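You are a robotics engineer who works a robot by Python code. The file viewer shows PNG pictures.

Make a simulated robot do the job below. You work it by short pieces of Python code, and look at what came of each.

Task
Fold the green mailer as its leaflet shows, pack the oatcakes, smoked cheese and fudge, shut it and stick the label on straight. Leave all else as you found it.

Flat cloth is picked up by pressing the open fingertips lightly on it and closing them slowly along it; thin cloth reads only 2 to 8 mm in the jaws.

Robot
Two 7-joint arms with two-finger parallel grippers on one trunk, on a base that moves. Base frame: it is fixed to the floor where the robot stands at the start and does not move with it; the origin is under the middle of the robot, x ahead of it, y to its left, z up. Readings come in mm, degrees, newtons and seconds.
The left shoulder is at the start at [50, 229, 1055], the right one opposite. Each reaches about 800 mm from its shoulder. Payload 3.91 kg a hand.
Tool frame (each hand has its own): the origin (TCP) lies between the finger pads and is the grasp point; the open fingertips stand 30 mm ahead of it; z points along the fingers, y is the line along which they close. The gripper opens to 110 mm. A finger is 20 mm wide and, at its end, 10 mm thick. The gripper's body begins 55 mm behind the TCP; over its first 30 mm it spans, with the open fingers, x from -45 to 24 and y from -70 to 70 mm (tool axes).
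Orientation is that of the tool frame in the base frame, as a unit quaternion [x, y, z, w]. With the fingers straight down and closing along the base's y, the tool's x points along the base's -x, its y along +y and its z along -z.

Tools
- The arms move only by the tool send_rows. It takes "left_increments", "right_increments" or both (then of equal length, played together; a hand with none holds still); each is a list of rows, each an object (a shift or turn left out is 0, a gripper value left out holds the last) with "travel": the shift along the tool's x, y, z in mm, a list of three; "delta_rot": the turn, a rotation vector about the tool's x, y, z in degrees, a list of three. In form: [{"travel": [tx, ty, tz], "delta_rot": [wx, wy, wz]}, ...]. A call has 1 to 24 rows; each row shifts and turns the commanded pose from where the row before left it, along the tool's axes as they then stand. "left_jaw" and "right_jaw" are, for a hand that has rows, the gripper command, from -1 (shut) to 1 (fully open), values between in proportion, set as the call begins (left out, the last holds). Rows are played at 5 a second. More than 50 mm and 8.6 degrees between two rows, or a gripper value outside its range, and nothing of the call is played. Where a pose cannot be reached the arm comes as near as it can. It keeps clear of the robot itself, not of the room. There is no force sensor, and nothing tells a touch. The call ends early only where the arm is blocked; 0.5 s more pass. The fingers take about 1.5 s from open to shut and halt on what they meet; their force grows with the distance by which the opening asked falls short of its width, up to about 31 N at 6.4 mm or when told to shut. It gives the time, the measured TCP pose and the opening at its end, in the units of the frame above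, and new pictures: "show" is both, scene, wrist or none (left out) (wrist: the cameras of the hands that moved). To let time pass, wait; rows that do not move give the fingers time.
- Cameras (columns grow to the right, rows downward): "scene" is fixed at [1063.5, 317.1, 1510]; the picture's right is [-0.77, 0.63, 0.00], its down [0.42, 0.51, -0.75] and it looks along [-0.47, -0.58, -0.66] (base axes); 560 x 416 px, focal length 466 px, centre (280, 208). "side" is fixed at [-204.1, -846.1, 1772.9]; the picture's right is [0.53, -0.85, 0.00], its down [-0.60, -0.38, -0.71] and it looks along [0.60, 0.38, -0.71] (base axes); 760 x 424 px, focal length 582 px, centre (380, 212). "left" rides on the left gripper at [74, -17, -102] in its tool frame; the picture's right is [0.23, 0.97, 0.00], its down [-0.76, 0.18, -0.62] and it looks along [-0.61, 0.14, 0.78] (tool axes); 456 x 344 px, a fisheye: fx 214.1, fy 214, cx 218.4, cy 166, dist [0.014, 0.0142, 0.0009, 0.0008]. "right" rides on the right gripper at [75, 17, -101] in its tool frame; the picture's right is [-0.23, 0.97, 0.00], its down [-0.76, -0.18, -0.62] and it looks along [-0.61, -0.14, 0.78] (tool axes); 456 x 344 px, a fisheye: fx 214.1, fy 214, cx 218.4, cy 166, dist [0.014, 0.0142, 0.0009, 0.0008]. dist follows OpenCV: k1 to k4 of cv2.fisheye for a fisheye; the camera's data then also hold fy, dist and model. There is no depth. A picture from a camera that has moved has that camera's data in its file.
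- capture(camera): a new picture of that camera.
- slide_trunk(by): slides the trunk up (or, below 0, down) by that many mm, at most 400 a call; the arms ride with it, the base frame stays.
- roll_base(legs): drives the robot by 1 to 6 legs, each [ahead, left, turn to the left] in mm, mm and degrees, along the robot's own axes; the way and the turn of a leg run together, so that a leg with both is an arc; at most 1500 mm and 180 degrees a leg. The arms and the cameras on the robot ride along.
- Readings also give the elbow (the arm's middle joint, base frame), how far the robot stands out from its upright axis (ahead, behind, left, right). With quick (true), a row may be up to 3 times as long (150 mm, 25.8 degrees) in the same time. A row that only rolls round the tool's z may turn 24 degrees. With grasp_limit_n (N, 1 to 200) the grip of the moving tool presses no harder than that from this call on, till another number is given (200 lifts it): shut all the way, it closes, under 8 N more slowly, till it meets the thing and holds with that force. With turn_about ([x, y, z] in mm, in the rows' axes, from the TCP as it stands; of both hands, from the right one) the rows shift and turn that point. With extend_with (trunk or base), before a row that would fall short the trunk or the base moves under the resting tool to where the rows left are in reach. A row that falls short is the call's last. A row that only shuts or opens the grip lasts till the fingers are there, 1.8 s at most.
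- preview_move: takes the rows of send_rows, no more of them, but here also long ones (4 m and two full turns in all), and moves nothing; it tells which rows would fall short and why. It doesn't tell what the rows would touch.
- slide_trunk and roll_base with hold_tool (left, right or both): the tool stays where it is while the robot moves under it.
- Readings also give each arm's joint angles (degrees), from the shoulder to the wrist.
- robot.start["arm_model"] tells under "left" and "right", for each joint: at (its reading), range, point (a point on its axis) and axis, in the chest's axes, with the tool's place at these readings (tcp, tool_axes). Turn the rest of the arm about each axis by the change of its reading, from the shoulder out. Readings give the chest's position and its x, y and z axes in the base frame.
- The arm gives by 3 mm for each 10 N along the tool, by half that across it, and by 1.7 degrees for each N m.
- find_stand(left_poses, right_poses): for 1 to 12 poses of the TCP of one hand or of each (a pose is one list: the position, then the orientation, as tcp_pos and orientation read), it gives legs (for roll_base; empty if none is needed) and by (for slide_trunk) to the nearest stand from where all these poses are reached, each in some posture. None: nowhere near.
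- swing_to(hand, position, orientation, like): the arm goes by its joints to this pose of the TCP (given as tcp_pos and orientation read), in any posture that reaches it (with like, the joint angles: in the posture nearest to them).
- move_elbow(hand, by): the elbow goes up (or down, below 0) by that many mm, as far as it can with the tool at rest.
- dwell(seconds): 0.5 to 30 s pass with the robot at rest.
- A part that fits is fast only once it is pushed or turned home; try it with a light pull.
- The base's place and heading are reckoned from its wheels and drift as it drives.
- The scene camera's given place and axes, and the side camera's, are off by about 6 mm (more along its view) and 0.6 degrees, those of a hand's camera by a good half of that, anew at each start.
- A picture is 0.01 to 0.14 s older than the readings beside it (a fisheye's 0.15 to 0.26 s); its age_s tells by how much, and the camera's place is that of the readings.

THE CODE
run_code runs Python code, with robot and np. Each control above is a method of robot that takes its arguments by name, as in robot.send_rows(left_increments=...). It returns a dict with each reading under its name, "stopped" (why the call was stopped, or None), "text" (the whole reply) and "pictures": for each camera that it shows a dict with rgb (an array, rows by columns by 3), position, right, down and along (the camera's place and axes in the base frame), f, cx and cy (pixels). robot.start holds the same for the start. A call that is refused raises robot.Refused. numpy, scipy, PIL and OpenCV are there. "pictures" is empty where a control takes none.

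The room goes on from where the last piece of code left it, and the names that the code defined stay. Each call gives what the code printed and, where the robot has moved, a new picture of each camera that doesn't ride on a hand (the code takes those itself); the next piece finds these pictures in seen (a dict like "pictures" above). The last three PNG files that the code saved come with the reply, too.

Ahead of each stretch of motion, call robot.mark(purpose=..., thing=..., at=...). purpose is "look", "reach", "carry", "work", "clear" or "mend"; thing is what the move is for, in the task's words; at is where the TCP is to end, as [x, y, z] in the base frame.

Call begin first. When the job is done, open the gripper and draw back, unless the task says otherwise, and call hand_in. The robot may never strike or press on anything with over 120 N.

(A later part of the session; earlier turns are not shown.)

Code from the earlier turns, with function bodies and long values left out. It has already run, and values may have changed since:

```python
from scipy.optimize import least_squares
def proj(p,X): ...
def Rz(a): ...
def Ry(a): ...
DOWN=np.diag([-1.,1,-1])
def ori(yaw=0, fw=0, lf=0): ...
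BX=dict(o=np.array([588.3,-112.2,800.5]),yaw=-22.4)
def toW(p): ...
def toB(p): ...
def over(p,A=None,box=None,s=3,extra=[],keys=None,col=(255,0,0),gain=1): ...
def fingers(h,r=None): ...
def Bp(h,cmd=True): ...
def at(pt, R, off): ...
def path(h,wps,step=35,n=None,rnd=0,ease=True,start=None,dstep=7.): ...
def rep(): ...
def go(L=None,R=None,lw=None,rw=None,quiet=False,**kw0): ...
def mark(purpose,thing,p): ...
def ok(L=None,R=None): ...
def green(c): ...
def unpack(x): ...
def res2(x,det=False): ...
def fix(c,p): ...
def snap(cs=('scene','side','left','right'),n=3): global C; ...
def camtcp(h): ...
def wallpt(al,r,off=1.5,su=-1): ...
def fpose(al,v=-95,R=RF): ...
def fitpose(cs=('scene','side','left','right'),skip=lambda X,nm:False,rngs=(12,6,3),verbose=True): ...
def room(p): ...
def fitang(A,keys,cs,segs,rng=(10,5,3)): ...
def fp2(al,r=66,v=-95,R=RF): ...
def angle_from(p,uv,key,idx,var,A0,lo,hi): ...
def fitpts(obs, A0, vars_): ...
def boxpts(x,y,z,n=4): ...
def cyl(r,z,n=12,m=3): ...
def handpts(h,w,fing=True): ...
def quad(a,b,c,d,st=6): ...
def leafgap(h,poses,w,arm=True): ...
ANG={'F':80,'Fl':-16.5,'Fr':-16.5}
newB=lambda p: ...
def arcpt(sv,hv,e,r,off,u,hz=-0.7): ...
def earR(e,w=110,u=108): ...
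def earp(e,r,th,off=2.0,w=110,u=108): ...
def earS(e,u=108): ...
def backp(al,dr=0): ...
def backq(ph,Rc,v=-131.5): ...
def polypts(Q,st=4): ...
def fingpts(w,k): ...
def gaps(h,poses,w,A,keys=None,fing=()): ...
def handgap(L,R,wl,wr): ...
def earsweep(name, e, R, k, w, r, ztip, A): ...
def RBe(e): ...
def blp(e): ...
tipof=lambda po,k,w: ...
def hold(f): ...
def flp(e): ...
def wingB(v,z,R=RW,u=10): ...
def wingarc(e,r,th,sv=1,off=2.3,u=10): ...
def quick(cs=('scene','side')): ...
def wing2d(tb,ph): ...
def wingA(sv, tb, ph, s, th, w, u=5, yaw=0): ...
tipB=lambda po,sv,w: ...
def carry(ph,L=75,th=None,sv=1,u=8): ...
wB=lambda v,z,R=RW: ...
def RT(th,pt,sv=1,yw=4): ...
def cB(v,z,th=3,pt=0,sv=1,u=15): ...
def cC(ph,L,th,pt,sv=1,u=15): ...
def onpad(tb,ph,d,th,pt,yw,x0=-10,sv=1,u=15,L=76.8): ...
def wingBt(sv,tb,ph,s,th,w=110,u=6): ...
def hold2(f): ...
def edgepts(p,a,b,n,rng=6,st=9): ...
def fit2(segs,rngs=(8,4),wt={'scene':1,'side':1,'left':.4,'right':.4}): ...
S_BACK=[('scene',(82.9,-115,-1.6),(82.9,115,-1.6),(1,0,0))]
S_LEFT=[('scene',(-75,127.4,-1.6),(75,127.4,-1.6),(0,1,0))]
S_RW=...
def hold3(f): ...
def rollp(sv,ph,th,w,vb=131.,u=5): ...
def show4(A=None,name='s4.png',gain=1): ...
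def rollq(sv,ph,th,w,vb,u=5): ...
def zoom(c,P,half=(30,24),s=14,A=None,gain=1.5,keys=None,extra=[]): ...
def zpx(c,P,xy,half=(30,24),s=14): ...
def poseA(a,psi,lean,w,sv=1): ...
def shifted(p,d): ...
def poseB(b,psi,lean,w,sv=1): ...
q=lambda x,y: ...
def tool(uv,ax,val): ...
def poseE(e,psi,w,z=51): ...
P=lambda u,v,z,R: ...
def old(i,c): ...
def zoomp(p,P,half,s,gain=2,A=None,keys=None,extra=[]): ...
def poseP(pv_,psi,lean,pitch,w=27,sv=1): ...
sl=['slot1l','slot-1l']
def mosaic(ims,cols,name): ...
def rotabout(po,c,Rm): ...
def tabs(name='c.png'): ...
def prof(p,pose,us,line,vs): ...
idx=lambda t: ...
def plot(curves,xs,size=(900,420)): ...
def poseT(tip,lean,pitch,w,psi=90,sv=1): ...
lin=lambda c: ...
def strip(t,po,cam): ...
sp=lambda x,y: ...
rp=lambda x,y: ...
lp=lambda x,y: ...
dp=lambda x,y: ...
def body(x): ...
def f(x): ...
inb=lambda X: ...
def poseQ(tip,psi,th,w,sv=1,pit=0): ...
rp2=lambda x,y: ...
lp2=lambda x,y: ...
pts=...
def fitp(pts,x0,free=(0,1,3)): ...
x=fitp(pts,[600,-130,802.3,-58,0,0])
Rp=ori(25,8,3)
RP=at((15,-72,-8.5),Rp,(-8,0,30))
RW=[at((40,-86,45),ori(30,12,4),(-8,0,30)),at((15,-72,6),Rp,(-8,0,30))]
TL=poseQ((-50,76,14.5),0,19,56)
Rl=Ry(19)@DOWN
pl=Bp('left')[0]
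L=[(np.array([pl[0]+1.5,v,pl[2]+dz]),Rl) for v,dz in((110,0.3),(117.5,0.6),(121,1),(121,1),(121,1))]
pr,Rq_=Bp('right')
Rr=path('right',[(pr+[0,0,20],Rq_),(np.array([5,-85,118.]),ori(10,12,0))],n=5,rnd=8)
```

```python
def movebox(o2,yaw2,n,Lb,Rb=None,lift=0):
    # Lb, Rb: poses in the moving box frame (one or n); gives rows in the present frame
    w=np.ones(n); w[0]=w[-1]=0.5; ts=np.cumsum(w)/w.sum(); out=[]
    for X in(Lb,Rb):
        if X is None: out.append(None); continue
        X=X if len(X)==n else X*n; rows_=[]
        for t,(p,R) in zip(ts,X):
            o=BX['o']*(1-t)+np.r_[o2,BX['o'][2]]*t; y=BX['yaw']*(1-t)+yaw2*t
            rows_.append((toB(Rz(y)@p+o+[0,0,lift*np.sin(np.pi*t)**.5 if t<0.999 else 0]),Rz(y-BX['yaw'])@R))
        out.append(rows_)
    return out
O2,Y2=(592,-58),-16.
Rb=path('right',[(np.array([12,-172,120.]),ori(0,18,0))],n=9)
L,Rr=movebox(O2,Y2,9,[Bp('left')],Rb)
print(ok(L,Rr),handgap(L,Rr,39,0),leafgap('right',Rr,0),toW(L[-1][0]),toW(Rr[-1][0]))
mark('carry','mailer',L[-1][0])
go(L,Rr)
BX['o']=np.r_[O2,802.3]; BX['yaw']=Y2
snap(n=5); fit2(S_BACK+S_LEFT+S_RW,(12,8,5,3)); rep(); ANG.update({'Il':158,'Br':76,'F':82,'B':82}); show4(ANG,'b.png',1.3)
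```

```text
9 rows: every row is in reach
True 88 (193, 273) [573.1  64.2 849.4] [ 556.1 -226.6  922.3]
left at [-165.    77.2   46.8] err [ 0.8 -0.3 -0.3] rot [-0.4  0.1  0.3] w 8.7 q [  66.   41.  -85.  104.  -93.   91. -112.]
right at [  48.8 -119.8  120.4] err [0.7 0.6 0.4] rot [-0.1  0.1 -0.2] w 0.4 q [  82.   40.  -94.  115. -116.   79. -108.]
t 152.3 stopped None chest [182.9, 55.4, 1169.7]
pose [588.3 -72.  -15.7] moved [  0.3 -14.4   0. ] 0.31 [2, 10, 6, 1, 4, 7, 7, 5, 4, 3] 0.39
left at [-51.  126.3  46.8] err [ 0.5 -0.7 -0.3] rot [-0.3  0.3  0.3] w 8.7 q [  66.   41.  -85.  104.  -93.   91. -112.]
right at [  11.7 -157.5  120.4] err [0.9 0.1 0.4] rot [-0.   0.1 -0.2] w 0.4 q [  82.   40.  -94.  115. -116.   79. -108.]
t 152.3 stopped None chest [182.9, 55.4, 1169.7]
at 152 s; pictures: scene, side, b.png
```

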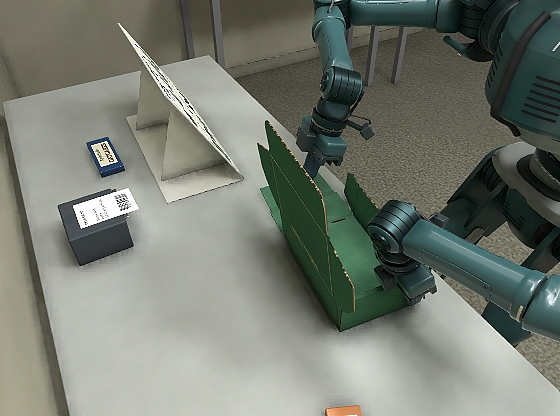

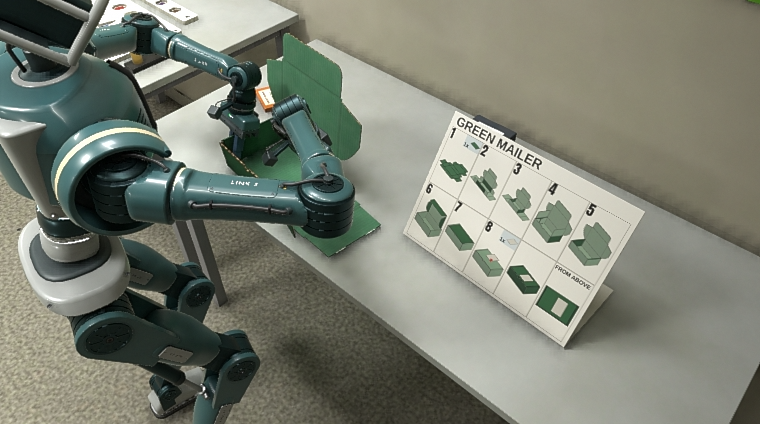

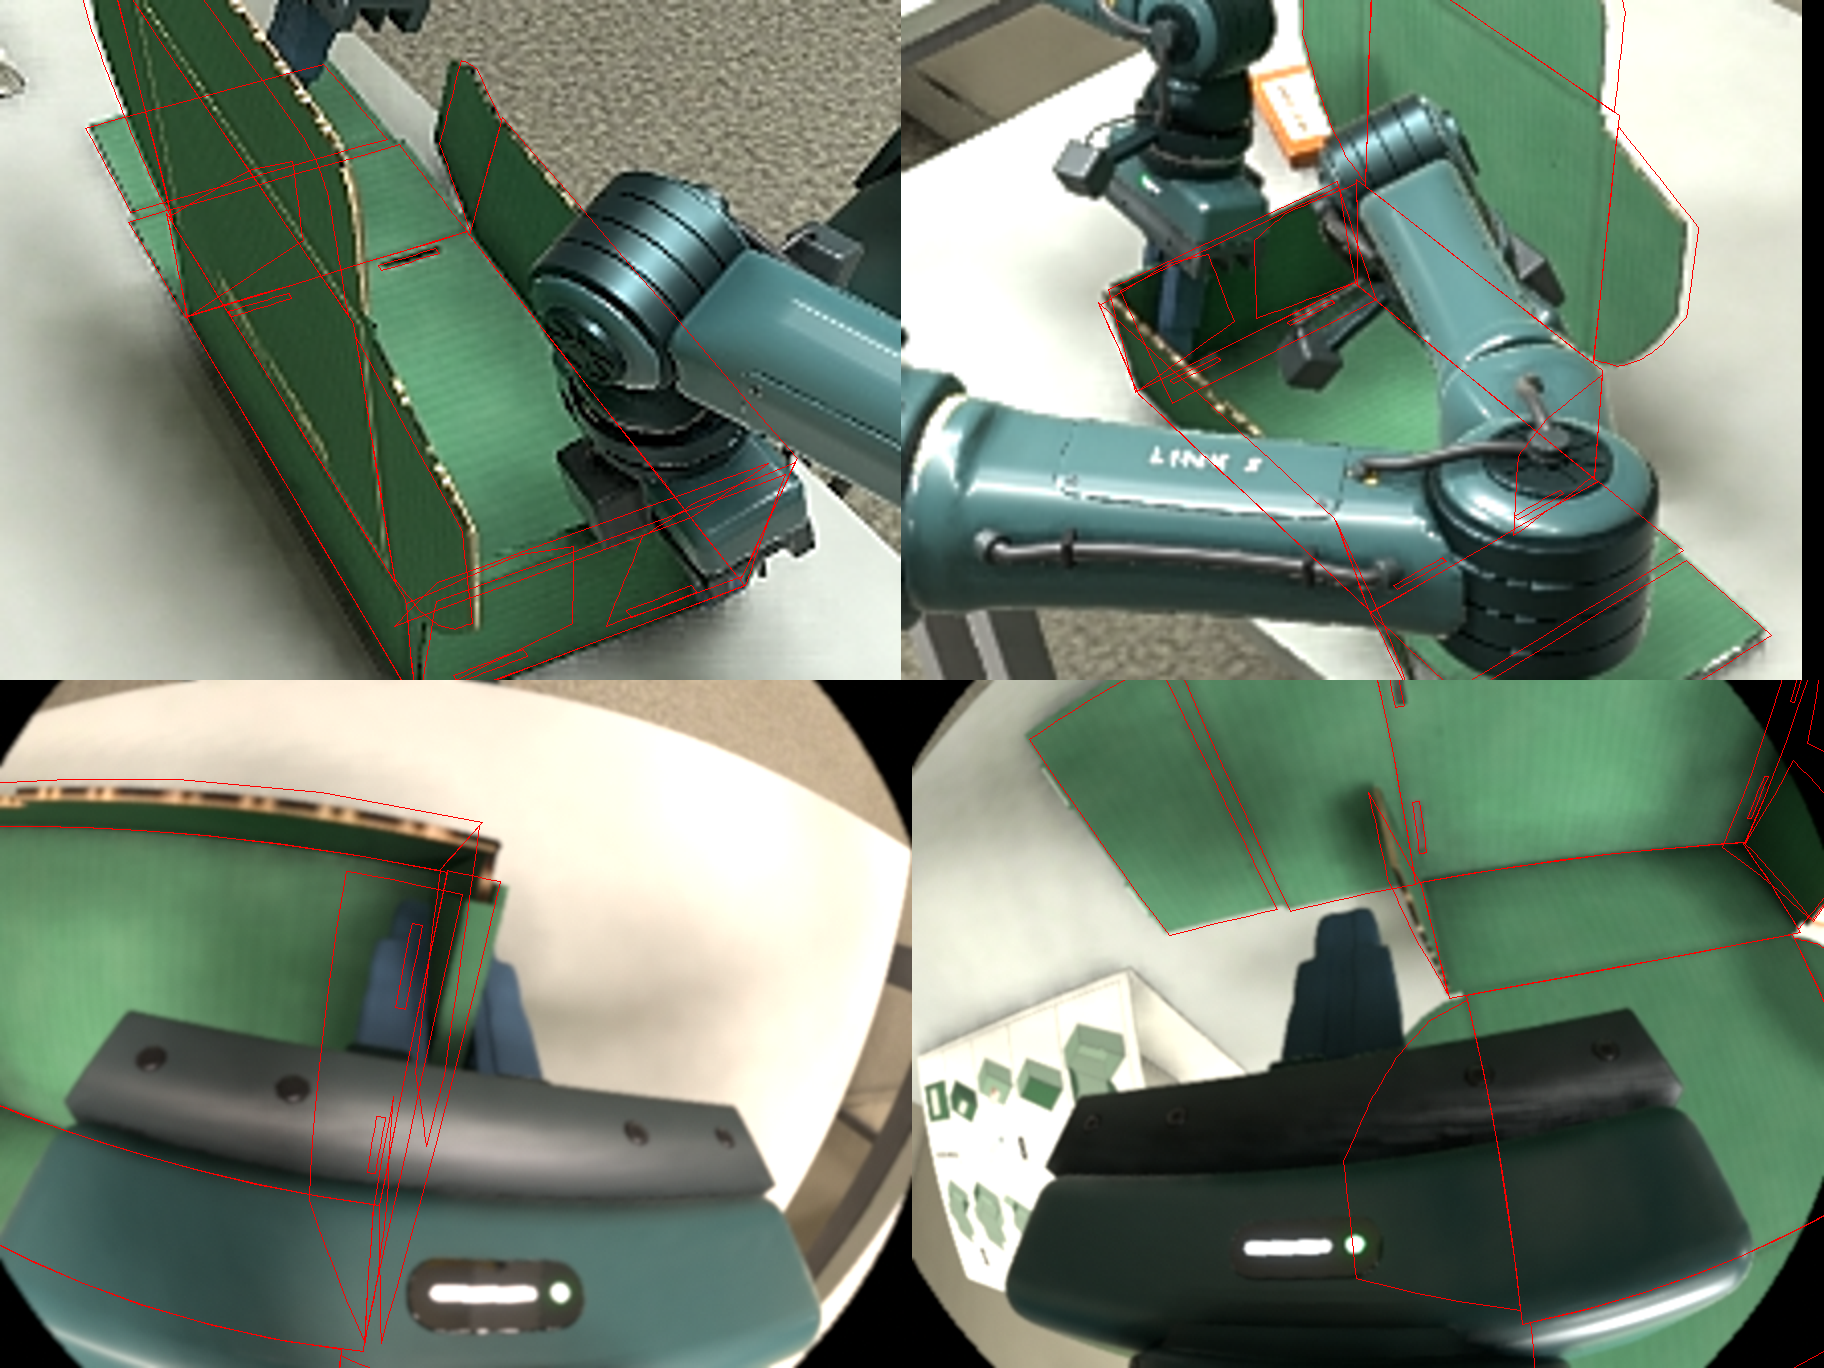

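```python
pl,Rl=Bp('left'); TLp=(pl+[-0.5,0,-22.5],Ry(4)@Rl)
L=path('left',[TLp],n=6)
mark('work','mailer left inner wall and tabs',pl+[0,0,-6])
go(L)
snap(n=10); fit2(S_BACK+S_LEFT+S_RW,(6,4,3)); rep(); ANG.update({'Il':180,'Sl':90,'F':86,'B':85}); show4(ANG,'b.png',1.3)
p,R=Bp('left',False); print('conn',p+R@[-45,0,-55],'rail',p+R@[-23,0,-55],'tip',p+R@[-10,0,30])
mosaic([zoom('right',(43,118,0),(20,20),22,gain=3.2),zoom('side',(0,118,0),(40,22),12,gain=3),zoom('scene',(0,123,70),(40,32),11,gain=2.2),over(C['left'],None,(170,60,310,190),5.5,gain=2.4)],2,'c.png')
```

```text
left at [-49.2 124.4  41.2] err [ 2.8 -2.6 16.6] rot [-0.3 -2.2  0.1] w 9.1 q [  65.   40.  -85.  102.  -92.   91. -113.]
right at [   9.3 -157.   121. ] err [-1.5  0.7  1. ] rot [ 0.  -0.  -0.2] w 0.4 q [  82.   40.  -94.  115. -116.   79. -107.]
t 154.0 stopped None chest [180.1, 55.8, 1169.0]
pose [590.1 -72.  -15.6] moved [1.7 0.4 0. ] 0.09 [2, 10, 7, 2, 4, 7, 7, 3, 4, 5] 0.2
left at [-50.7 124.   41.2] err [ 2.8 -2.6 16.6] rot [-0.3 -2.2  0.1] w 9.1 q [  65.   40.  -85.  102.  -92.   91. -113.]
right at [   7.3 -157.4  121. ] err [-1.5  0.7  1. ] rot [ 0.  -0.  -0.2] w 0.4 q [  82.   40.  -94.  115. -116.   79. -107.]
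t 154.0 stopped None chest [180.1, 55.8, 1169.0]
conn [ 10.8 123.5  76.7] rail [ -9.7 123.8  84.5] tip [-52.  123.9   9.6]
at 154 s; pictures: scene, side, b.png, c.png
```

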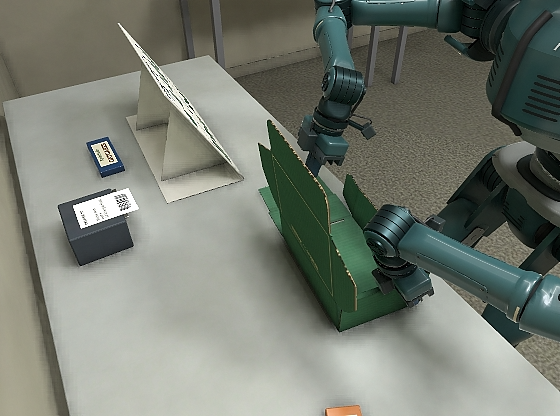

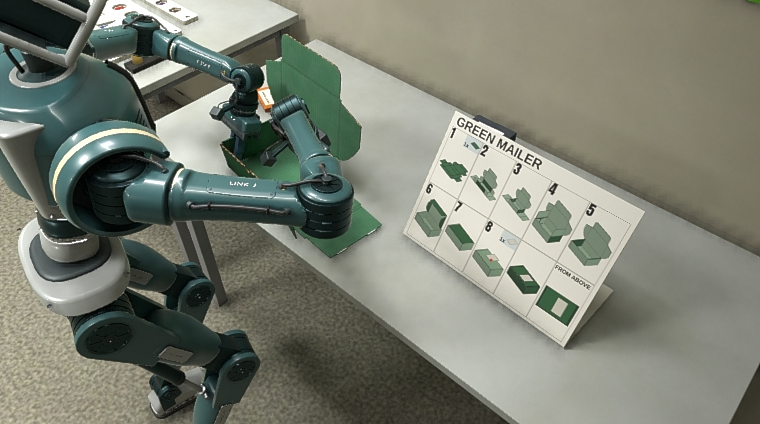

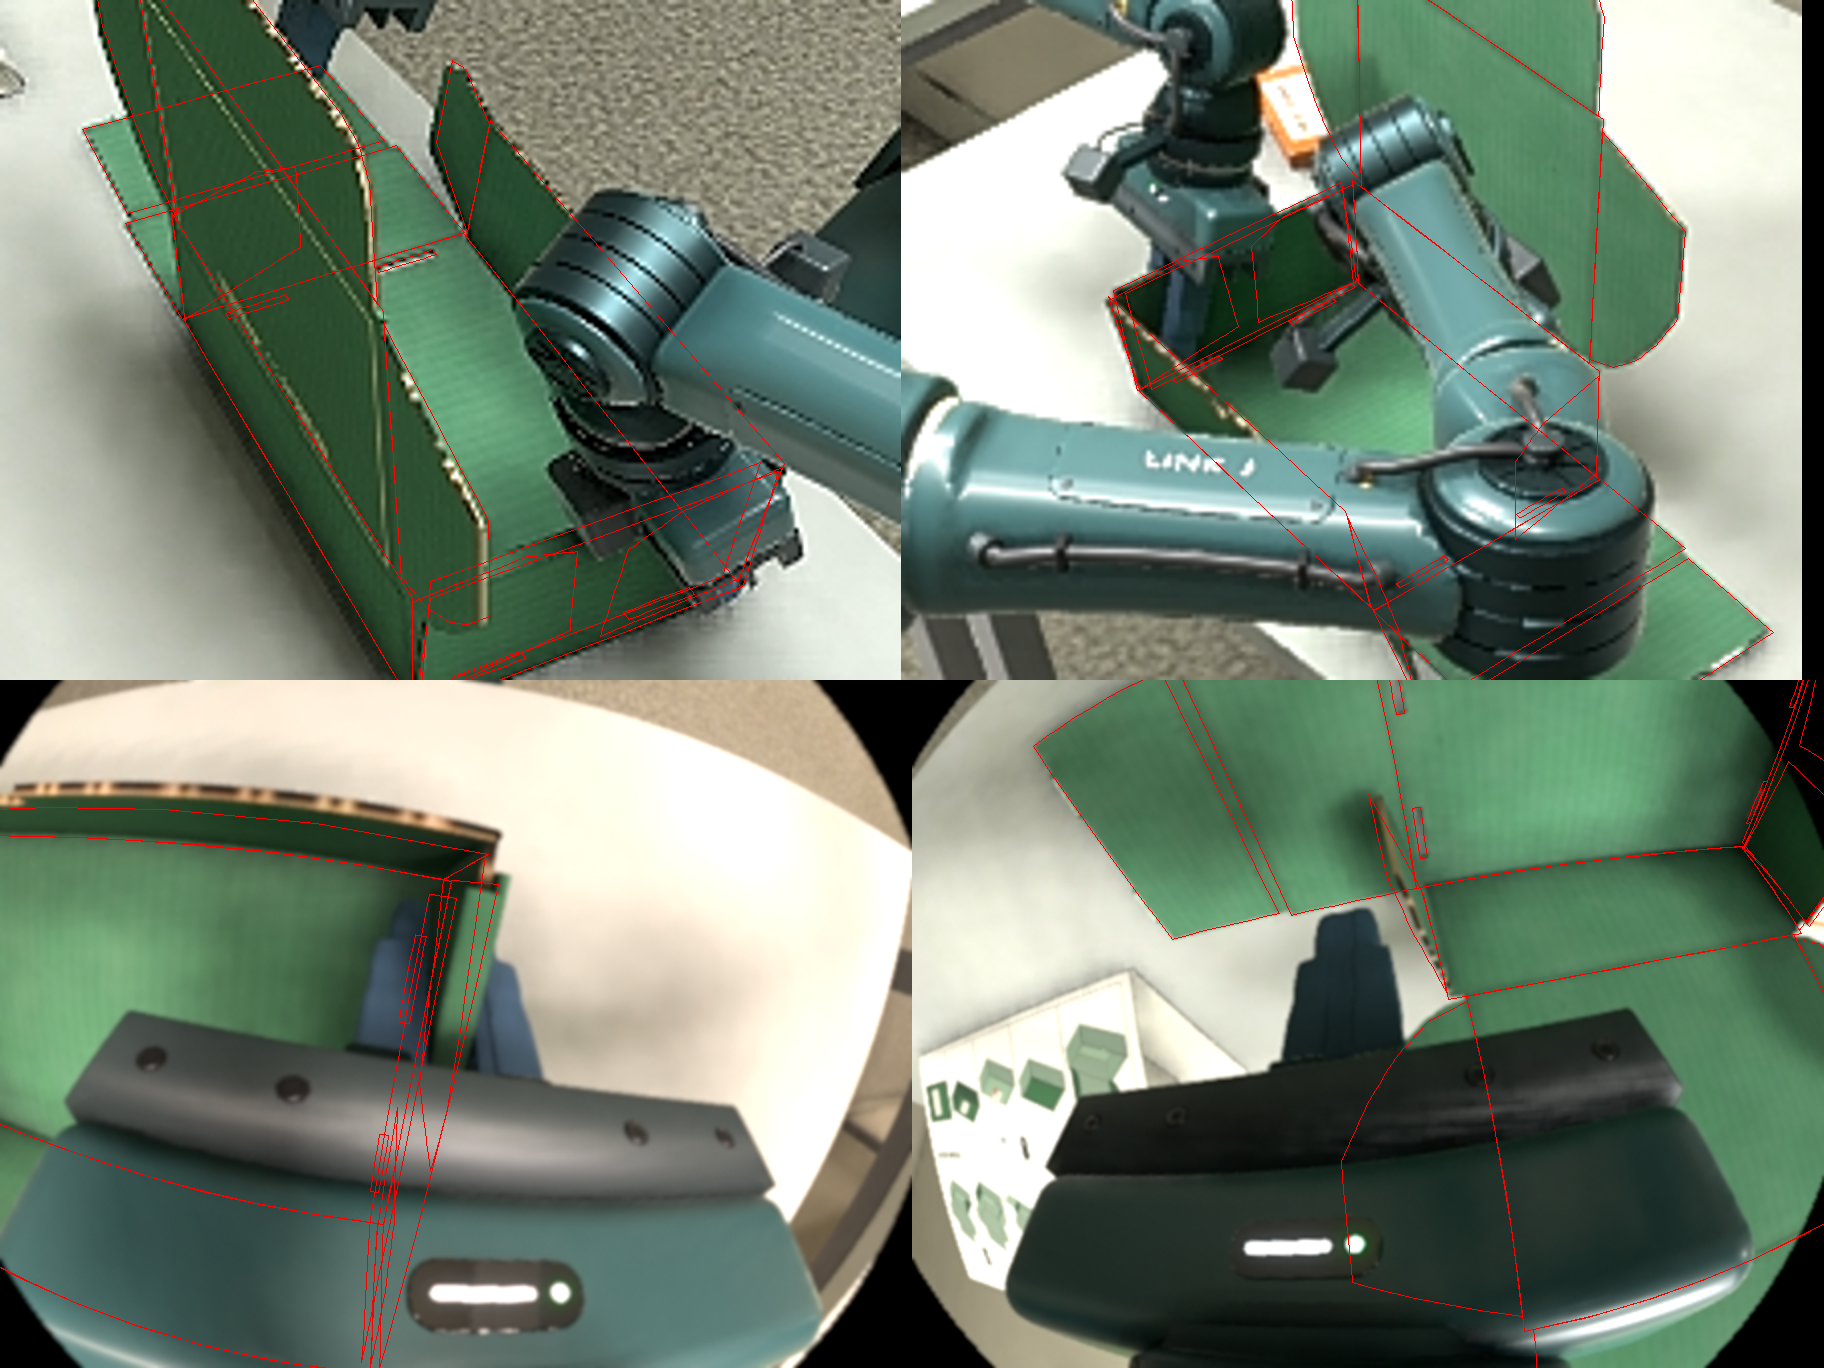

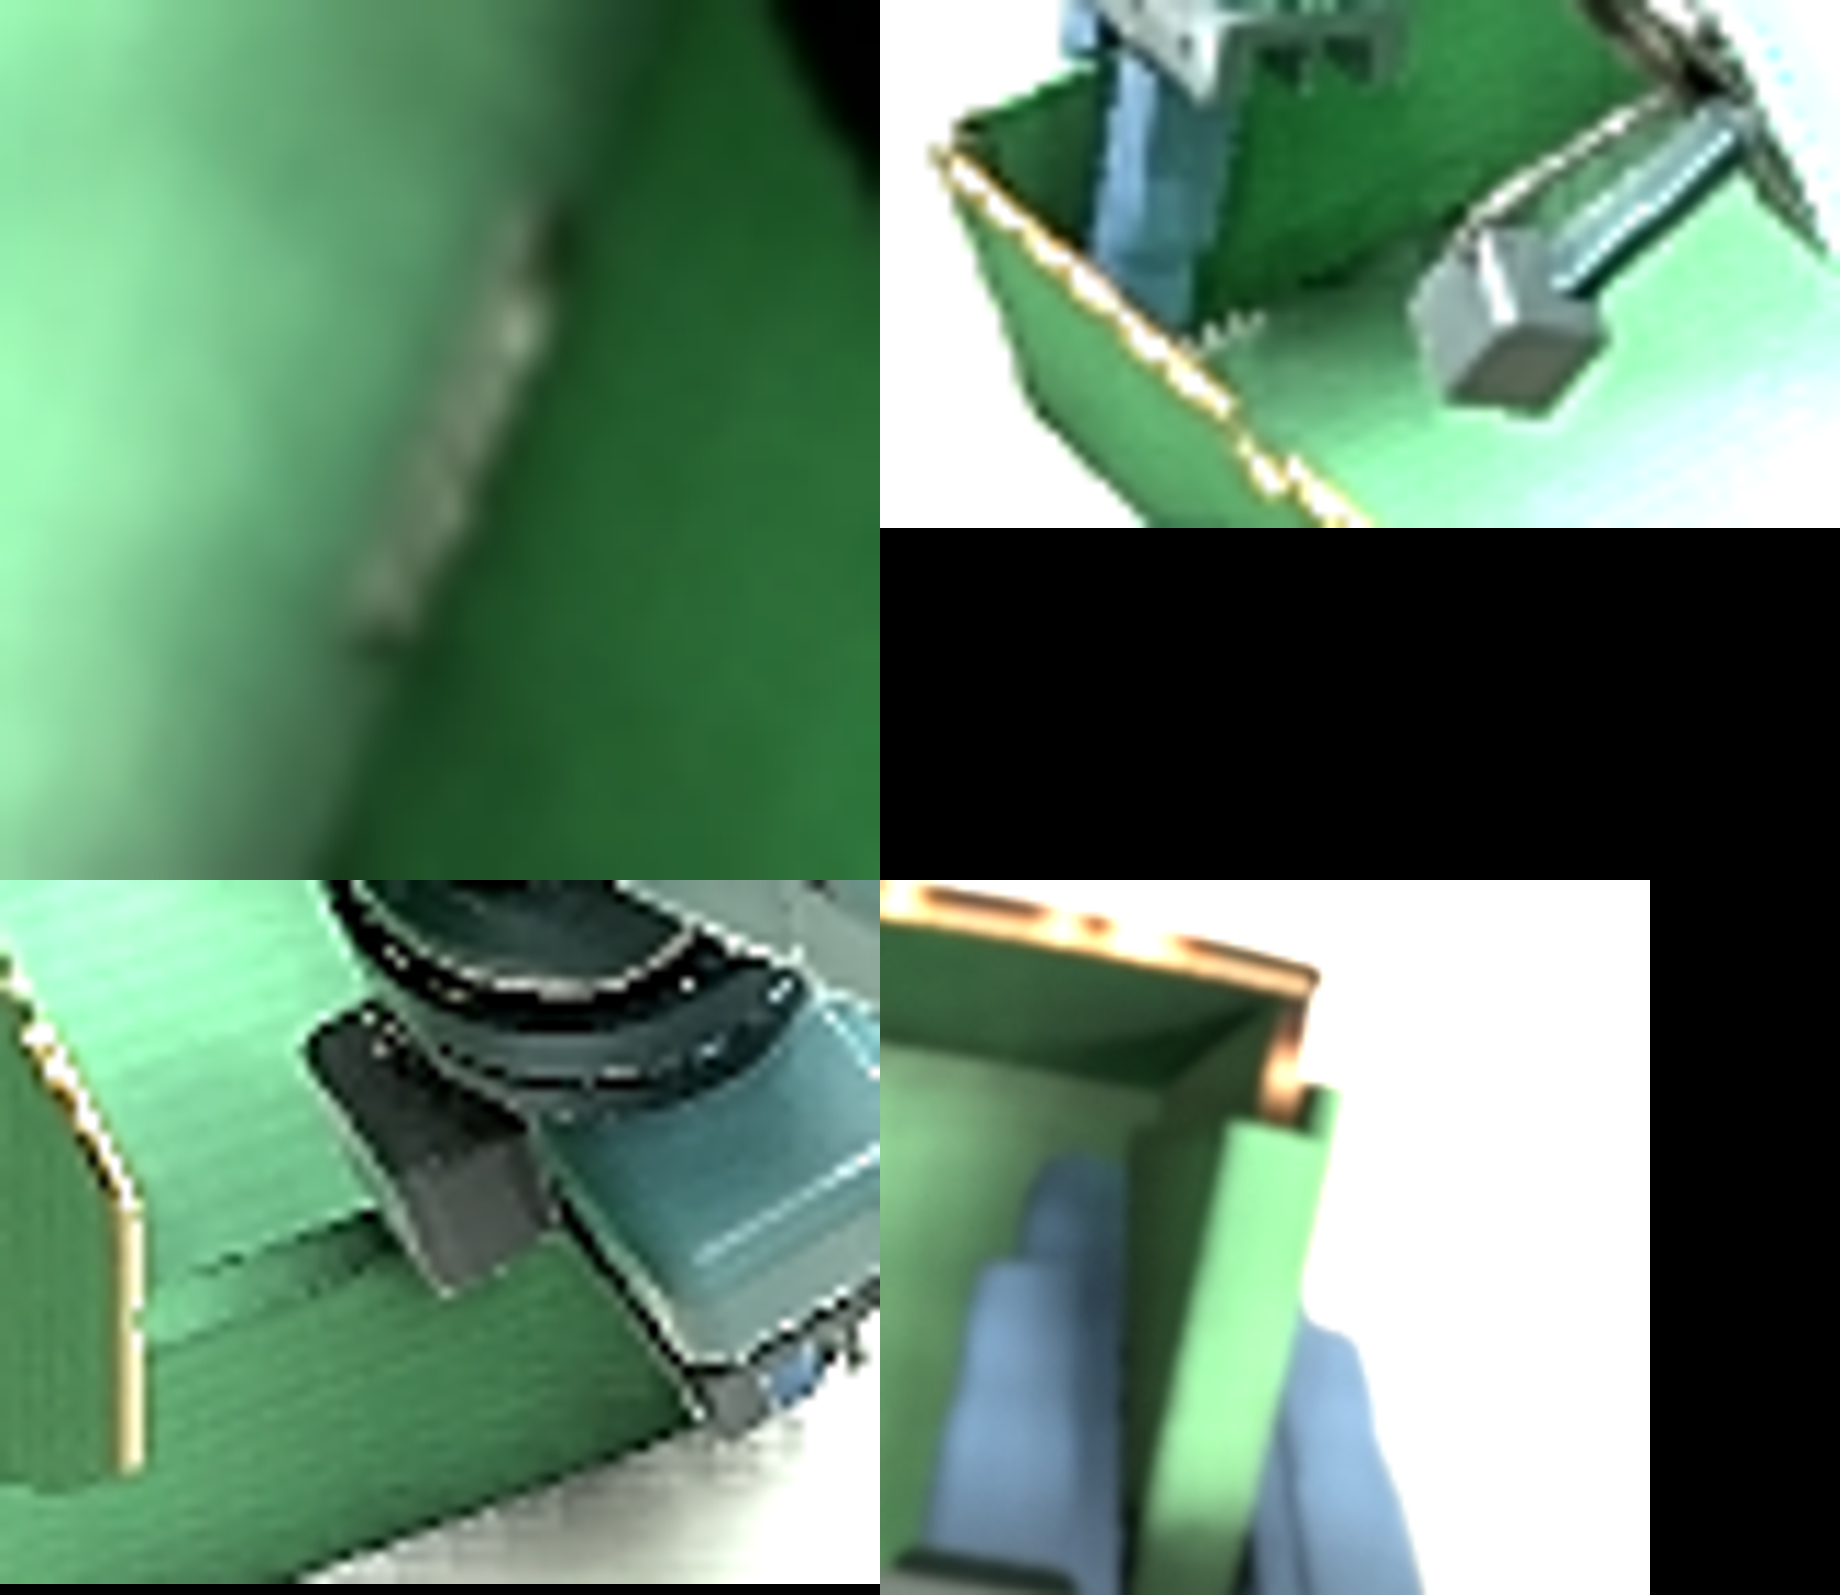

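```python
import time
snap(); rep(); show4(None,'s4.png')
```

```text
left at [-50.7 124.   41.2] err [ 2.8 -2.6 16.6] rot [-0.3 -2.2  0.1] w 9.1 q [  65.   40.  -85.  102.  -92.   91. -113.]
right at [   7.3 -157.4  121. ] err [-1.5  0.7  1. ] rot [ 0.  -0.  -0.2] w 0.4 q [  82.   40.  -94.  115. -116.   79. -107.]
t 154.0 stopped None chest [180.1, 55.8, 1169.0]
at 154 s; pictures: s4.png
```

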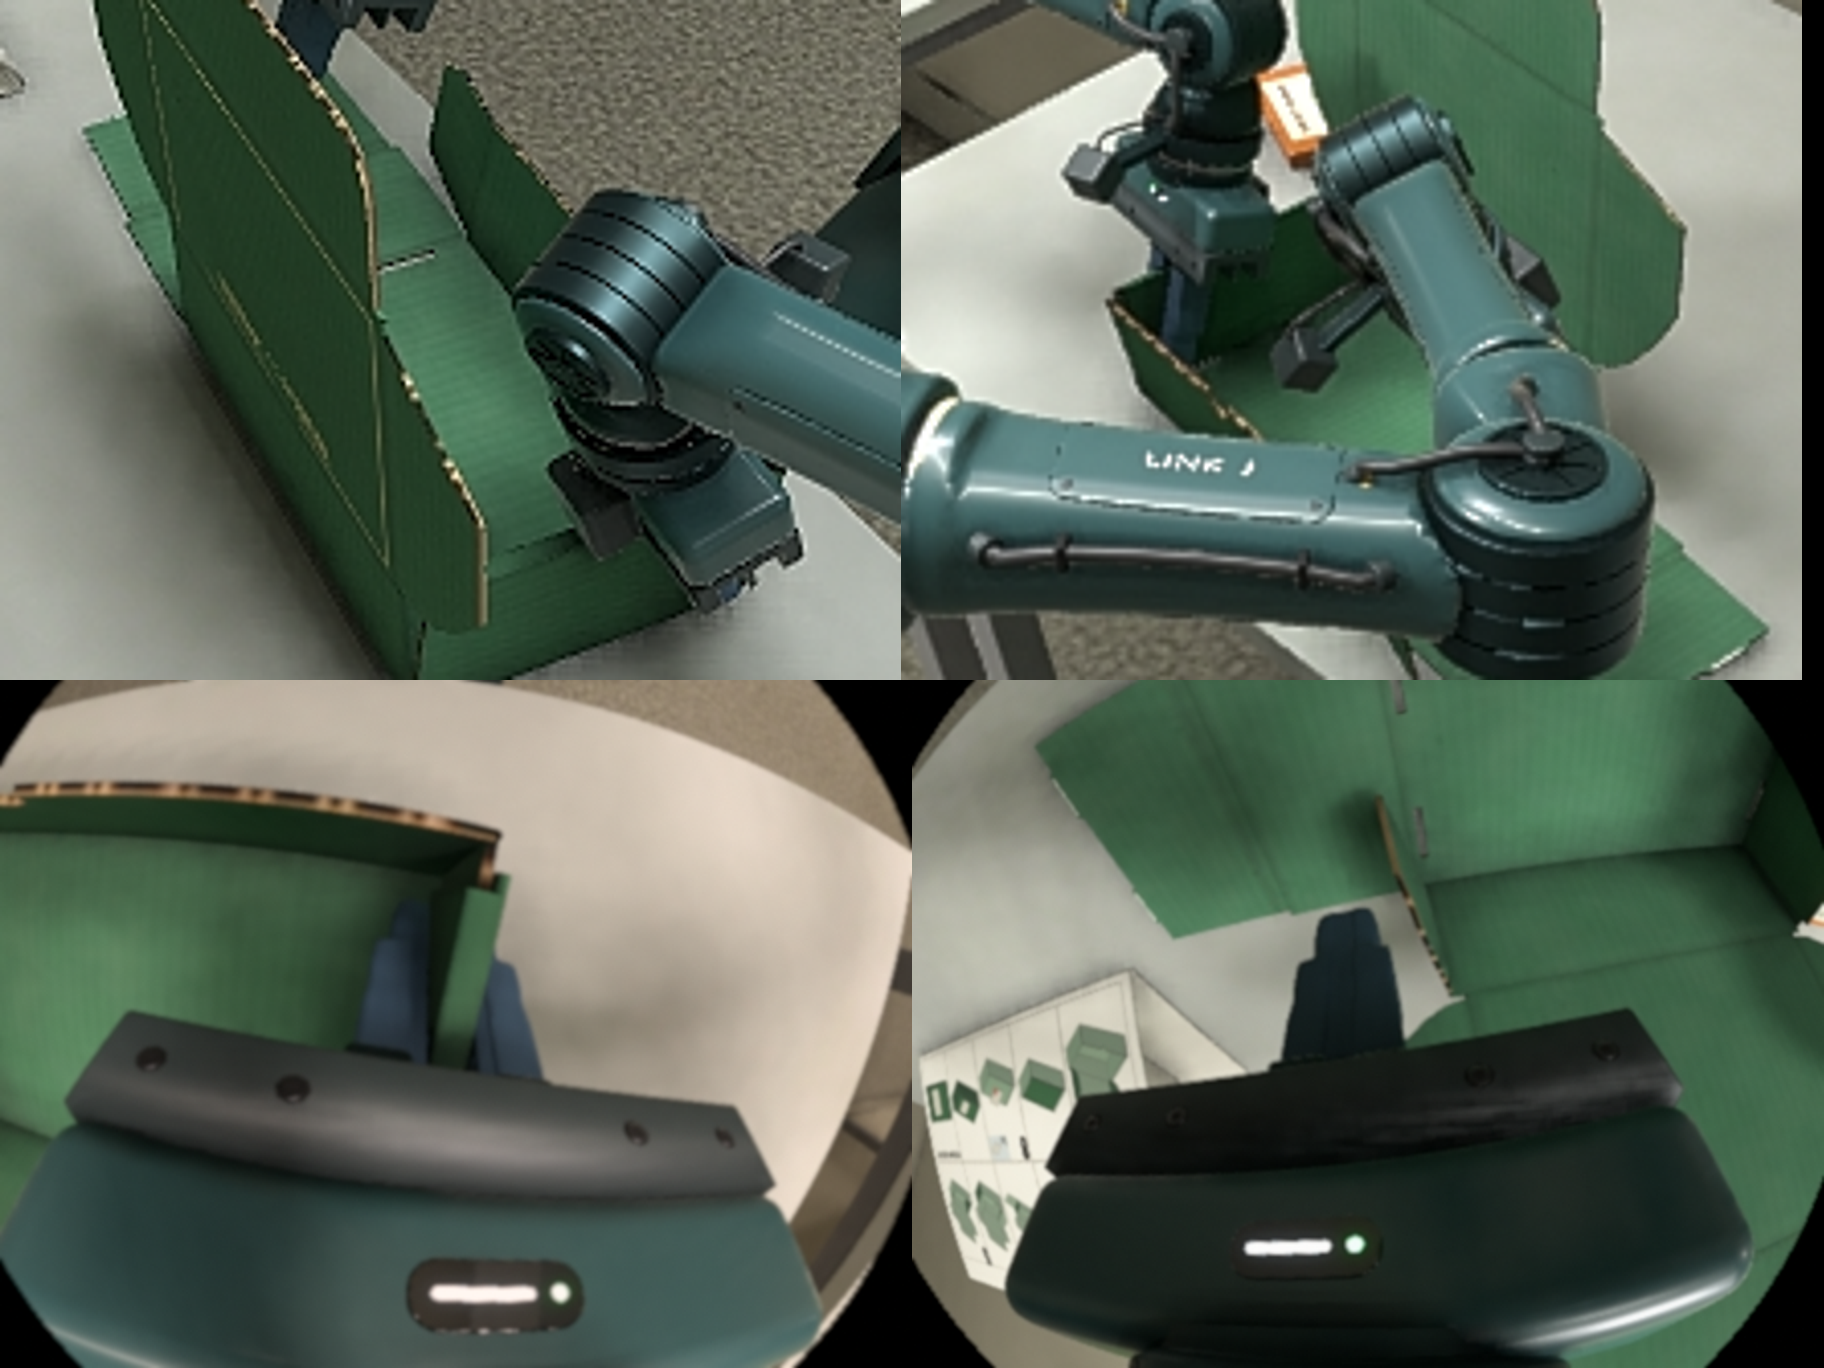

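```python
show4(ANG,'s4.png')
snap(n=8)
mosaic([zoom('right',(43,118,0),(20,16),22,gain=3.2),zoom('right',(43,118,0),(20,16),22,gain=3.2,A=ANG,keys=sl+['base']),zoom('side',(-43,118,0),(20,16),22,gain=2.5),zoom('side',(-43,118,0),(20,16),22,gain=2.5,A=ANG,keys=sl+['base'])],2,'c.png')
```

```text
at 154 s; pictures: s4.png, c.png
```

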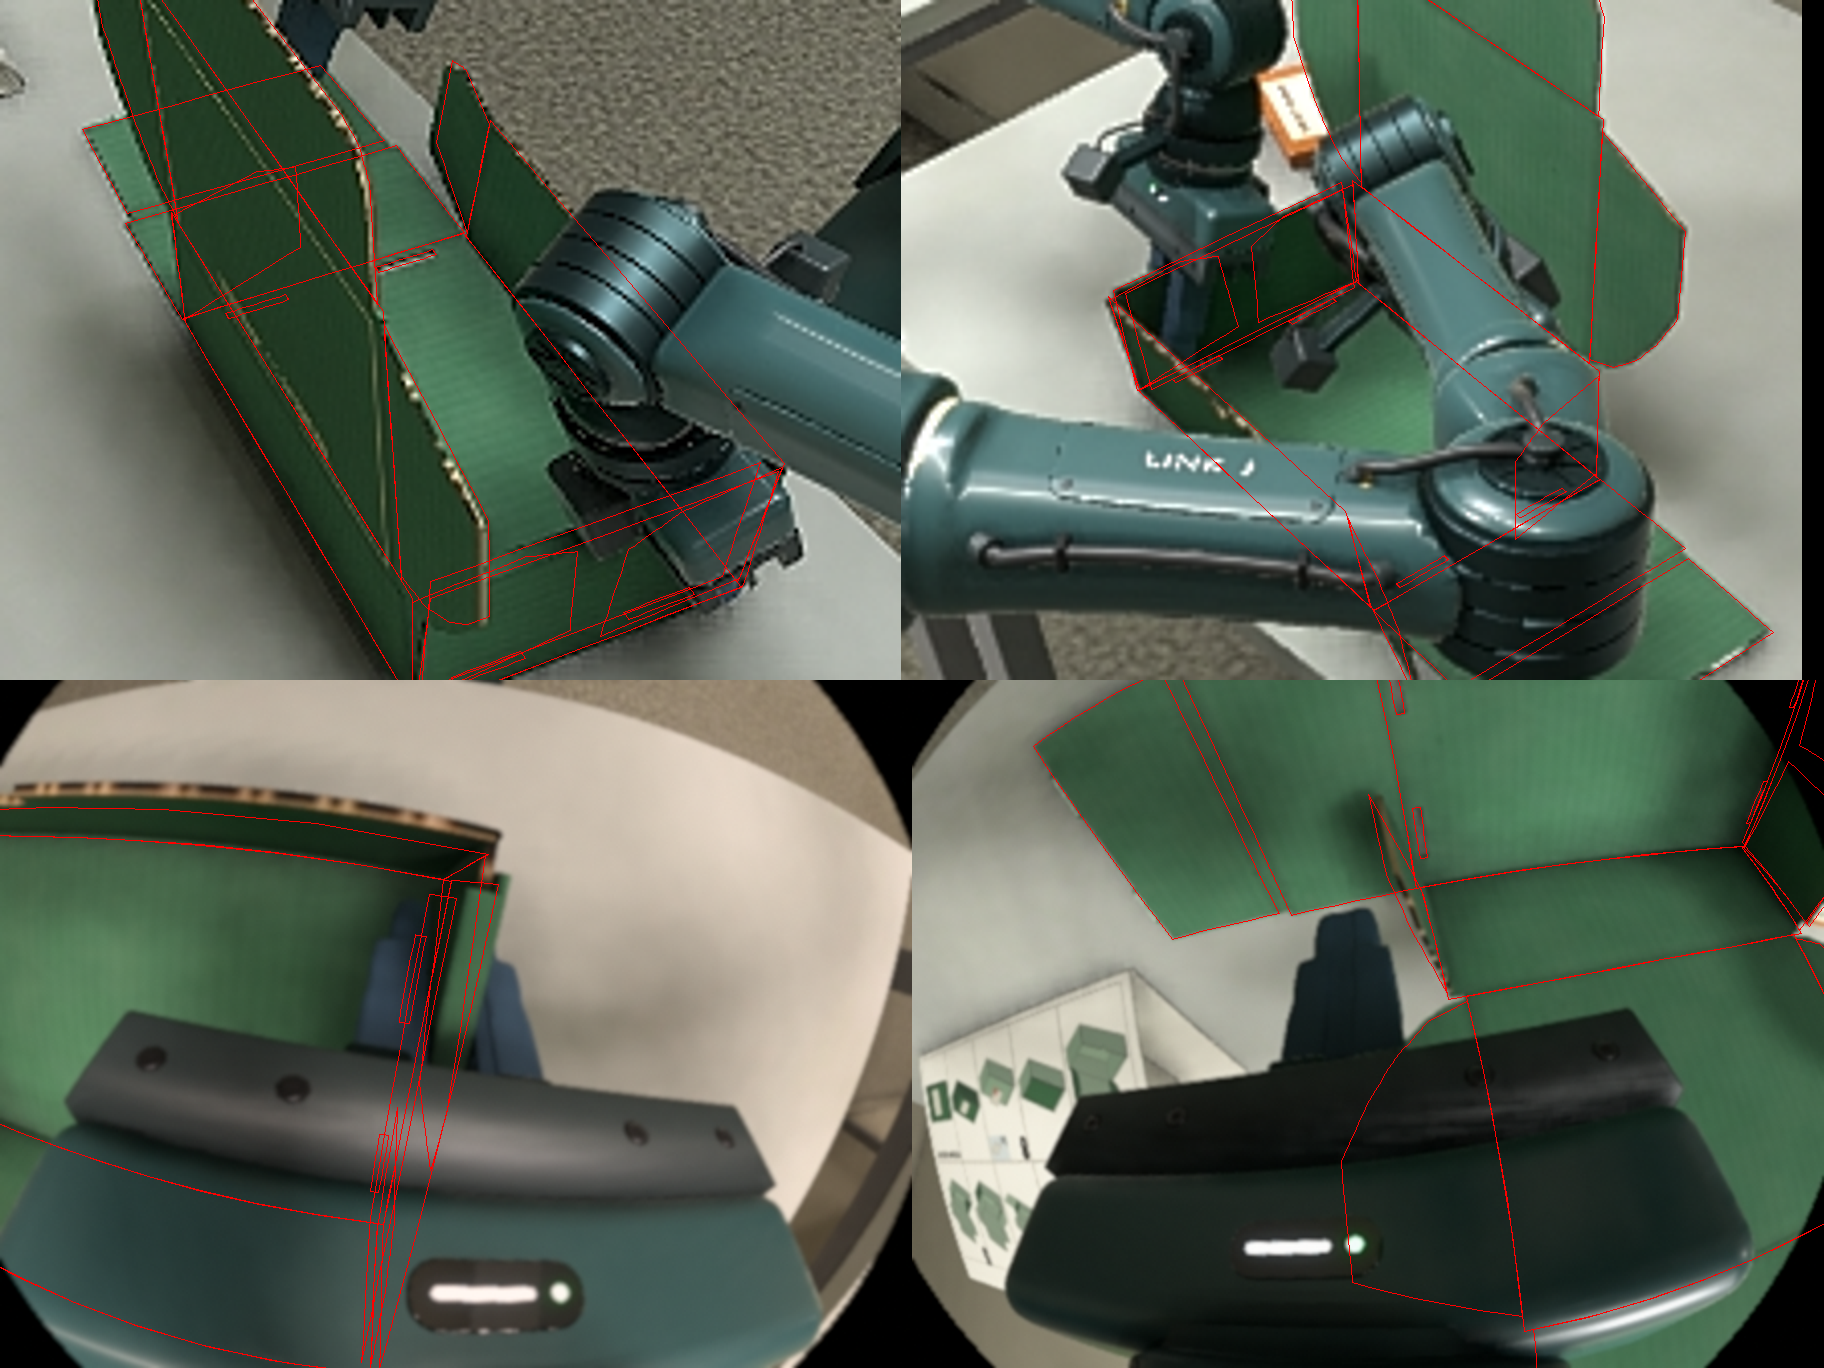

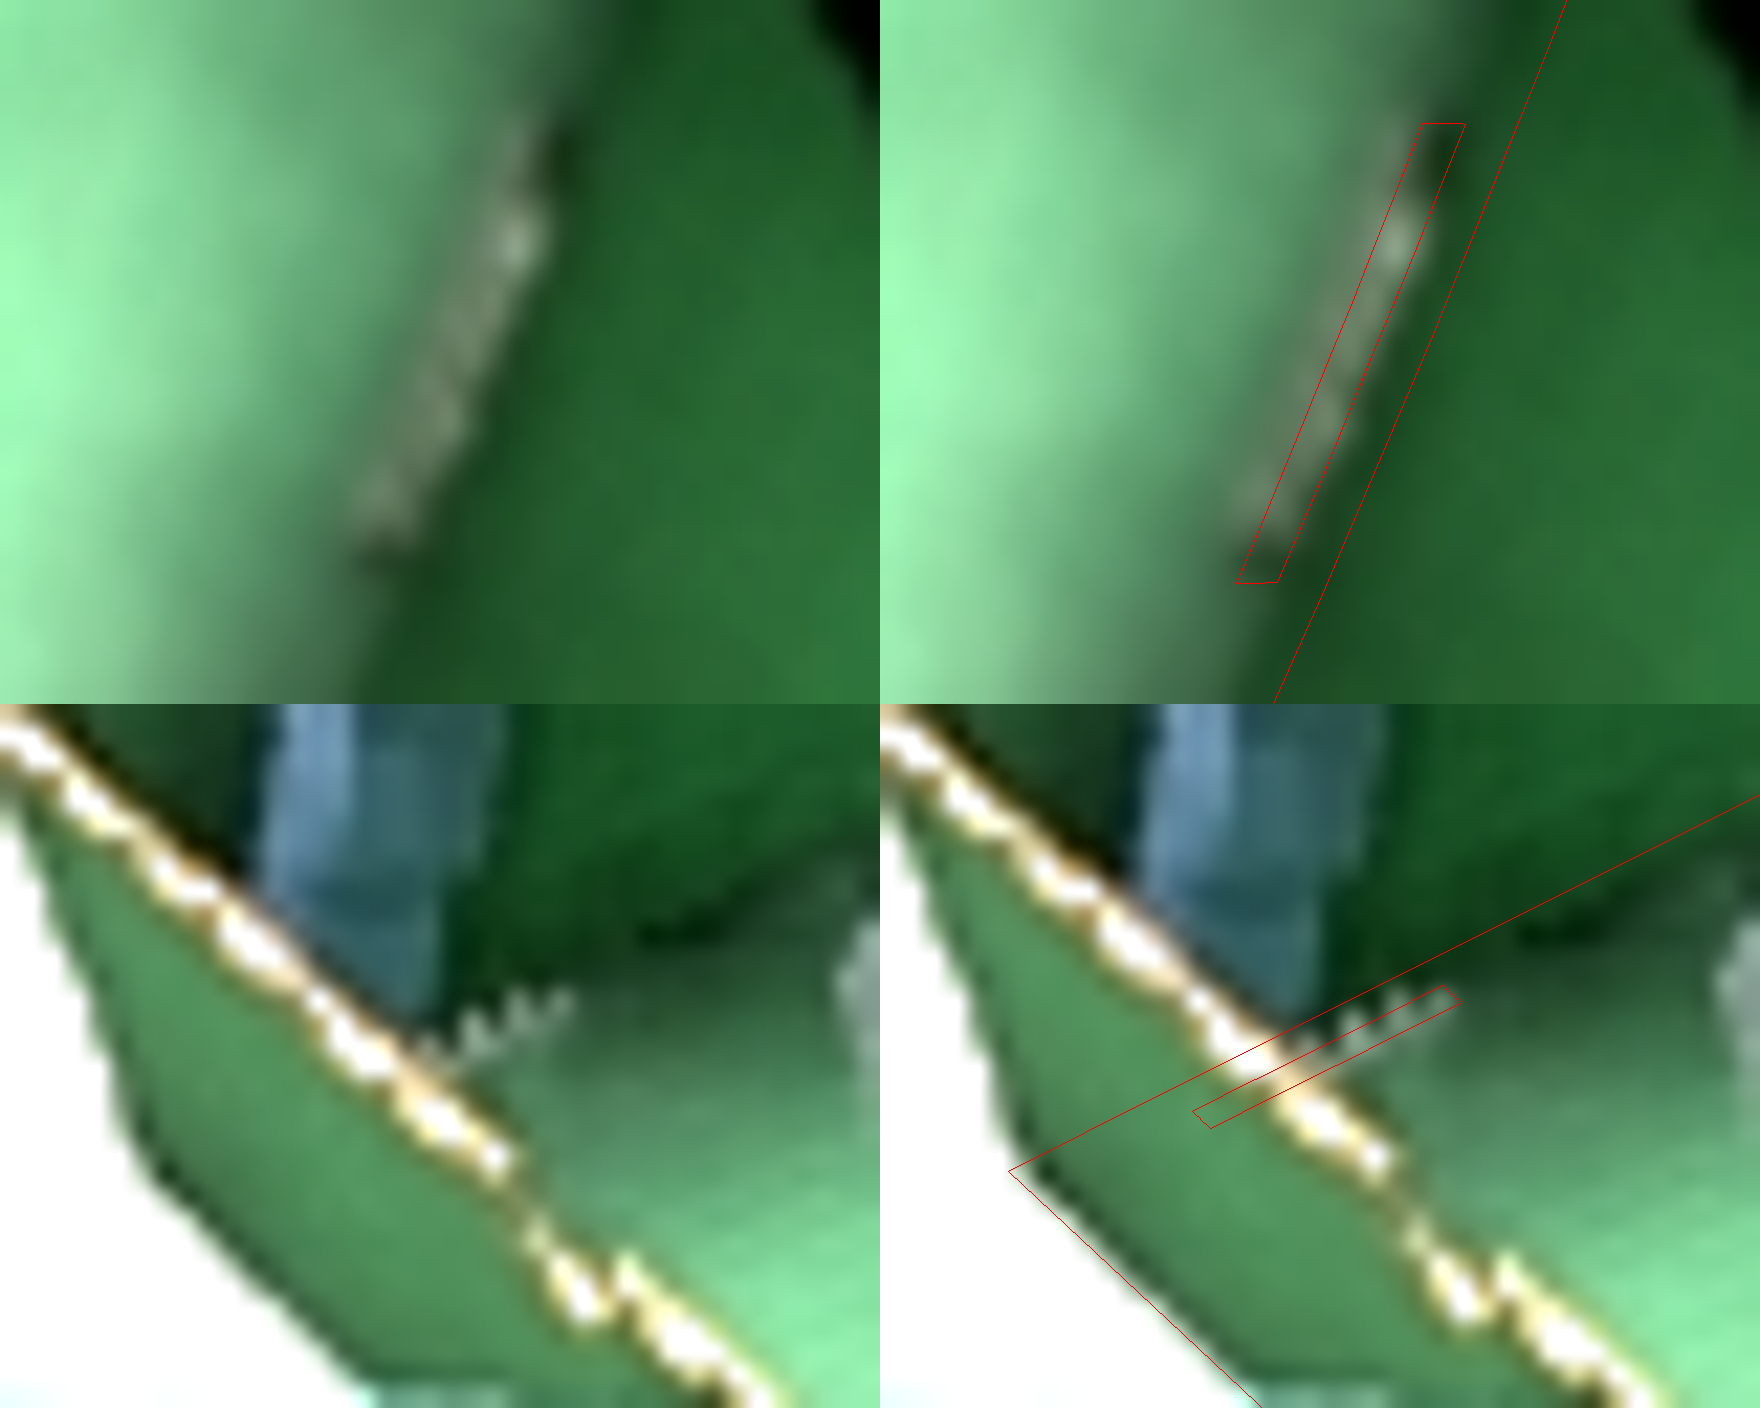

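```python
A0=dict(ANG); A0['Br']=79
Rb=ori(0,20,0)
es=[66,80,95,110,125,140,152,162,170]
wp=[earsweep('Br',e,Rb,1,0,56,45,A0) for e in es]
for e,(p,R) in zip(es,wp): print(e,p, gaps('right',[(p,R)],0,{**A0,'Br':e},fing=(-1,1)))
Lp=[Bp('left',False)]
print('hand gap',handgap(Lp,wp,9,0))
Rf=ori(0,0,0)
es2=[-28,-10,10,30,50,70,90,110,130,150,160,167]
for k in(1,-1):
  wp2=[earsweep('Fr',e,Rf,k,0,55,45,A0) for e in es2]
  for e,(p,R) in zip(es2,wp2): print(k,e,p, gaps('right',[(p,R)],0,{**A0,'Br':89,'Fr':e},fing=(-1,1)))
print('hand gap',handgap(Lp,wp2,9,0), leafgap('right',wp2,0))
```

```text
66 [  31.7 -168.6   72.5] {'Br': (2, 0)}
80 [  22.5 -153.2   73. ] {'Br': (2, 0)}
95 [  18.1 -135.4   73.3] {'Br': (2, 0)}
110 [  18.5 -119.5   73.5] {'Br': (2, 0)}
125 [  23.  -104.7   73.7] {'Br': (2, 0)}
140 [ 30.1 -92.6  74. ] {'Br': (2, 0)}
152 [ 38.4 -84.1  74.1] {'Br': (2, 0)}
162 [ 46.8 -78.3  74.2] {'B': (19, 0), 'Br': (2, 0)}
170 [ 54.3 -74.8  74.2] {'B': (12, 0), 'Br': (2, 0), 'lid': (18, 0)}
hand gap 73
1 -28 [-123.  -169.9   74.1] {'Fr': (0, 0)}
1 -10 [-107.5 -179.8   74.1] {'Fr': (0, 0)}
1 10 [ -89.8 -184.8   74. ] {'Fr': (3, 0)}
1 30 [ -71.9 -184.2   74. ] {'Fr': (2, 0)}
1 50 [ -53.6 -176.7   74.2] {'Fr': (2, 0)}
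1 70 [ -38.2 -161.7   74.6] {'Fr': (2, 0)}
1 90 [ -29.5 -140.5   75. ] {'Fr': (2, 0)}
1 110 [ -27.8 -123.    75.3] {'Fr': (2, 0)}
1 130 [ -32.7 -104.3   75.7] {'Fr': (2, 0)}
1 150 [-45.9 -86.9  75.8] {'Fr': (1, 0)}
1 160 [-54.  -80.6  75.8] {'F': (21, 0), 'Fr': (2, 0)}
1 167 [-60.2 -77.2  75.8] {'F': (14, 0), 'Fr': (2, 0)}
-1 -28 [-123.  -159.9   74.1] {'Fr': (1, 0)}
-1 -10 [-107.7 -169.8   74.1] {'Fr': (1, 0)}
-1 10 [ -88.7 -174.6   74. ] {'Fr': (1, 0)}
-1 30 [ -69.3 -172.7   74.1] {'Fr': (1, 0)}
-1 50 [ -50.7 -163.2   74.4] {'Fr': (0, 0)}
-1 70 [ -36.3 -146.4   74.8] {'Fr': (1, 0)}
-1 90 [ -29.5 -124.5   75. ] {'Fr': (1, 0)}
-1 110 [ -29.6 -108.2   75.2] {'Fr': (0, 0)}
-1 130 [-34.9 -91.6  75.5] {'Fr': (0, 0)}
-1 150 [-46.2 -76.7  75.8] {'Fr': (1, 0)}
-1 160 [-54.  -70.6  75.8] {'F': (21, 0), 'Fr': (1, 0)}
-1 167 [-60.2 -67.2  75.8] {'F': (14, 0), 'Fr': (0, 0)}
hand gap 66 (200, 254)
at 154 s; pictures: none, as the robot has not moved
```

```python
es=[64,80,95,110,125,140,152,162,171]
wp=[earsweep('Br',e,Rb,1,0,56,45,A0) for e in es]
wp[0]=(wp[0][0]+[-6,0,0],Rb)
R1=path('right',wp,step=28,rnd=6)
up=(wp[-1][0]+np.array([-20,-2,48.]),Rb)
R2=path('right',[up],step=28,start=wp[-1])
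print(len(R1),len(R2),up[0],ok(None,R1+R2))
print(gaps('right',R1+R2,0,{**A0,'Br':171},keys=['B','lid','Dr','tuck','F','Fr'],fing=(-1,1)))
mark('work','right back ear of the mailer',wp[-1][0])
go(None,R1+[R1[-1]]+R2)
snap(); ANG['Br']=89; show4(ANG)
```

```text
9 rows: every row is in reach
7 2 [ 35.3 -76.4 122.2] True
{'B': (11, 6), 'lid': (17, 6)}
left at [-51.4 123.8  40.8] err [ 2.1 -2.8 16.2] rot [-0.5 -2.2  0.1] w 9.1 q [  65.   40.  -85.  102.  -92.   91. -113.]
right at [ 34.8 -74.7 124.1] err [-0.5  1.8  1.9] rot [ 0.1 -0.1 -0.2] w 0.4 q [  82.   25.  -92.  105. -118.   81. -103.]
t 157.1 stopped None chest [180.5, 55.7, 1168.9]
at 157 s; pictures: scene, side, s4.png
```

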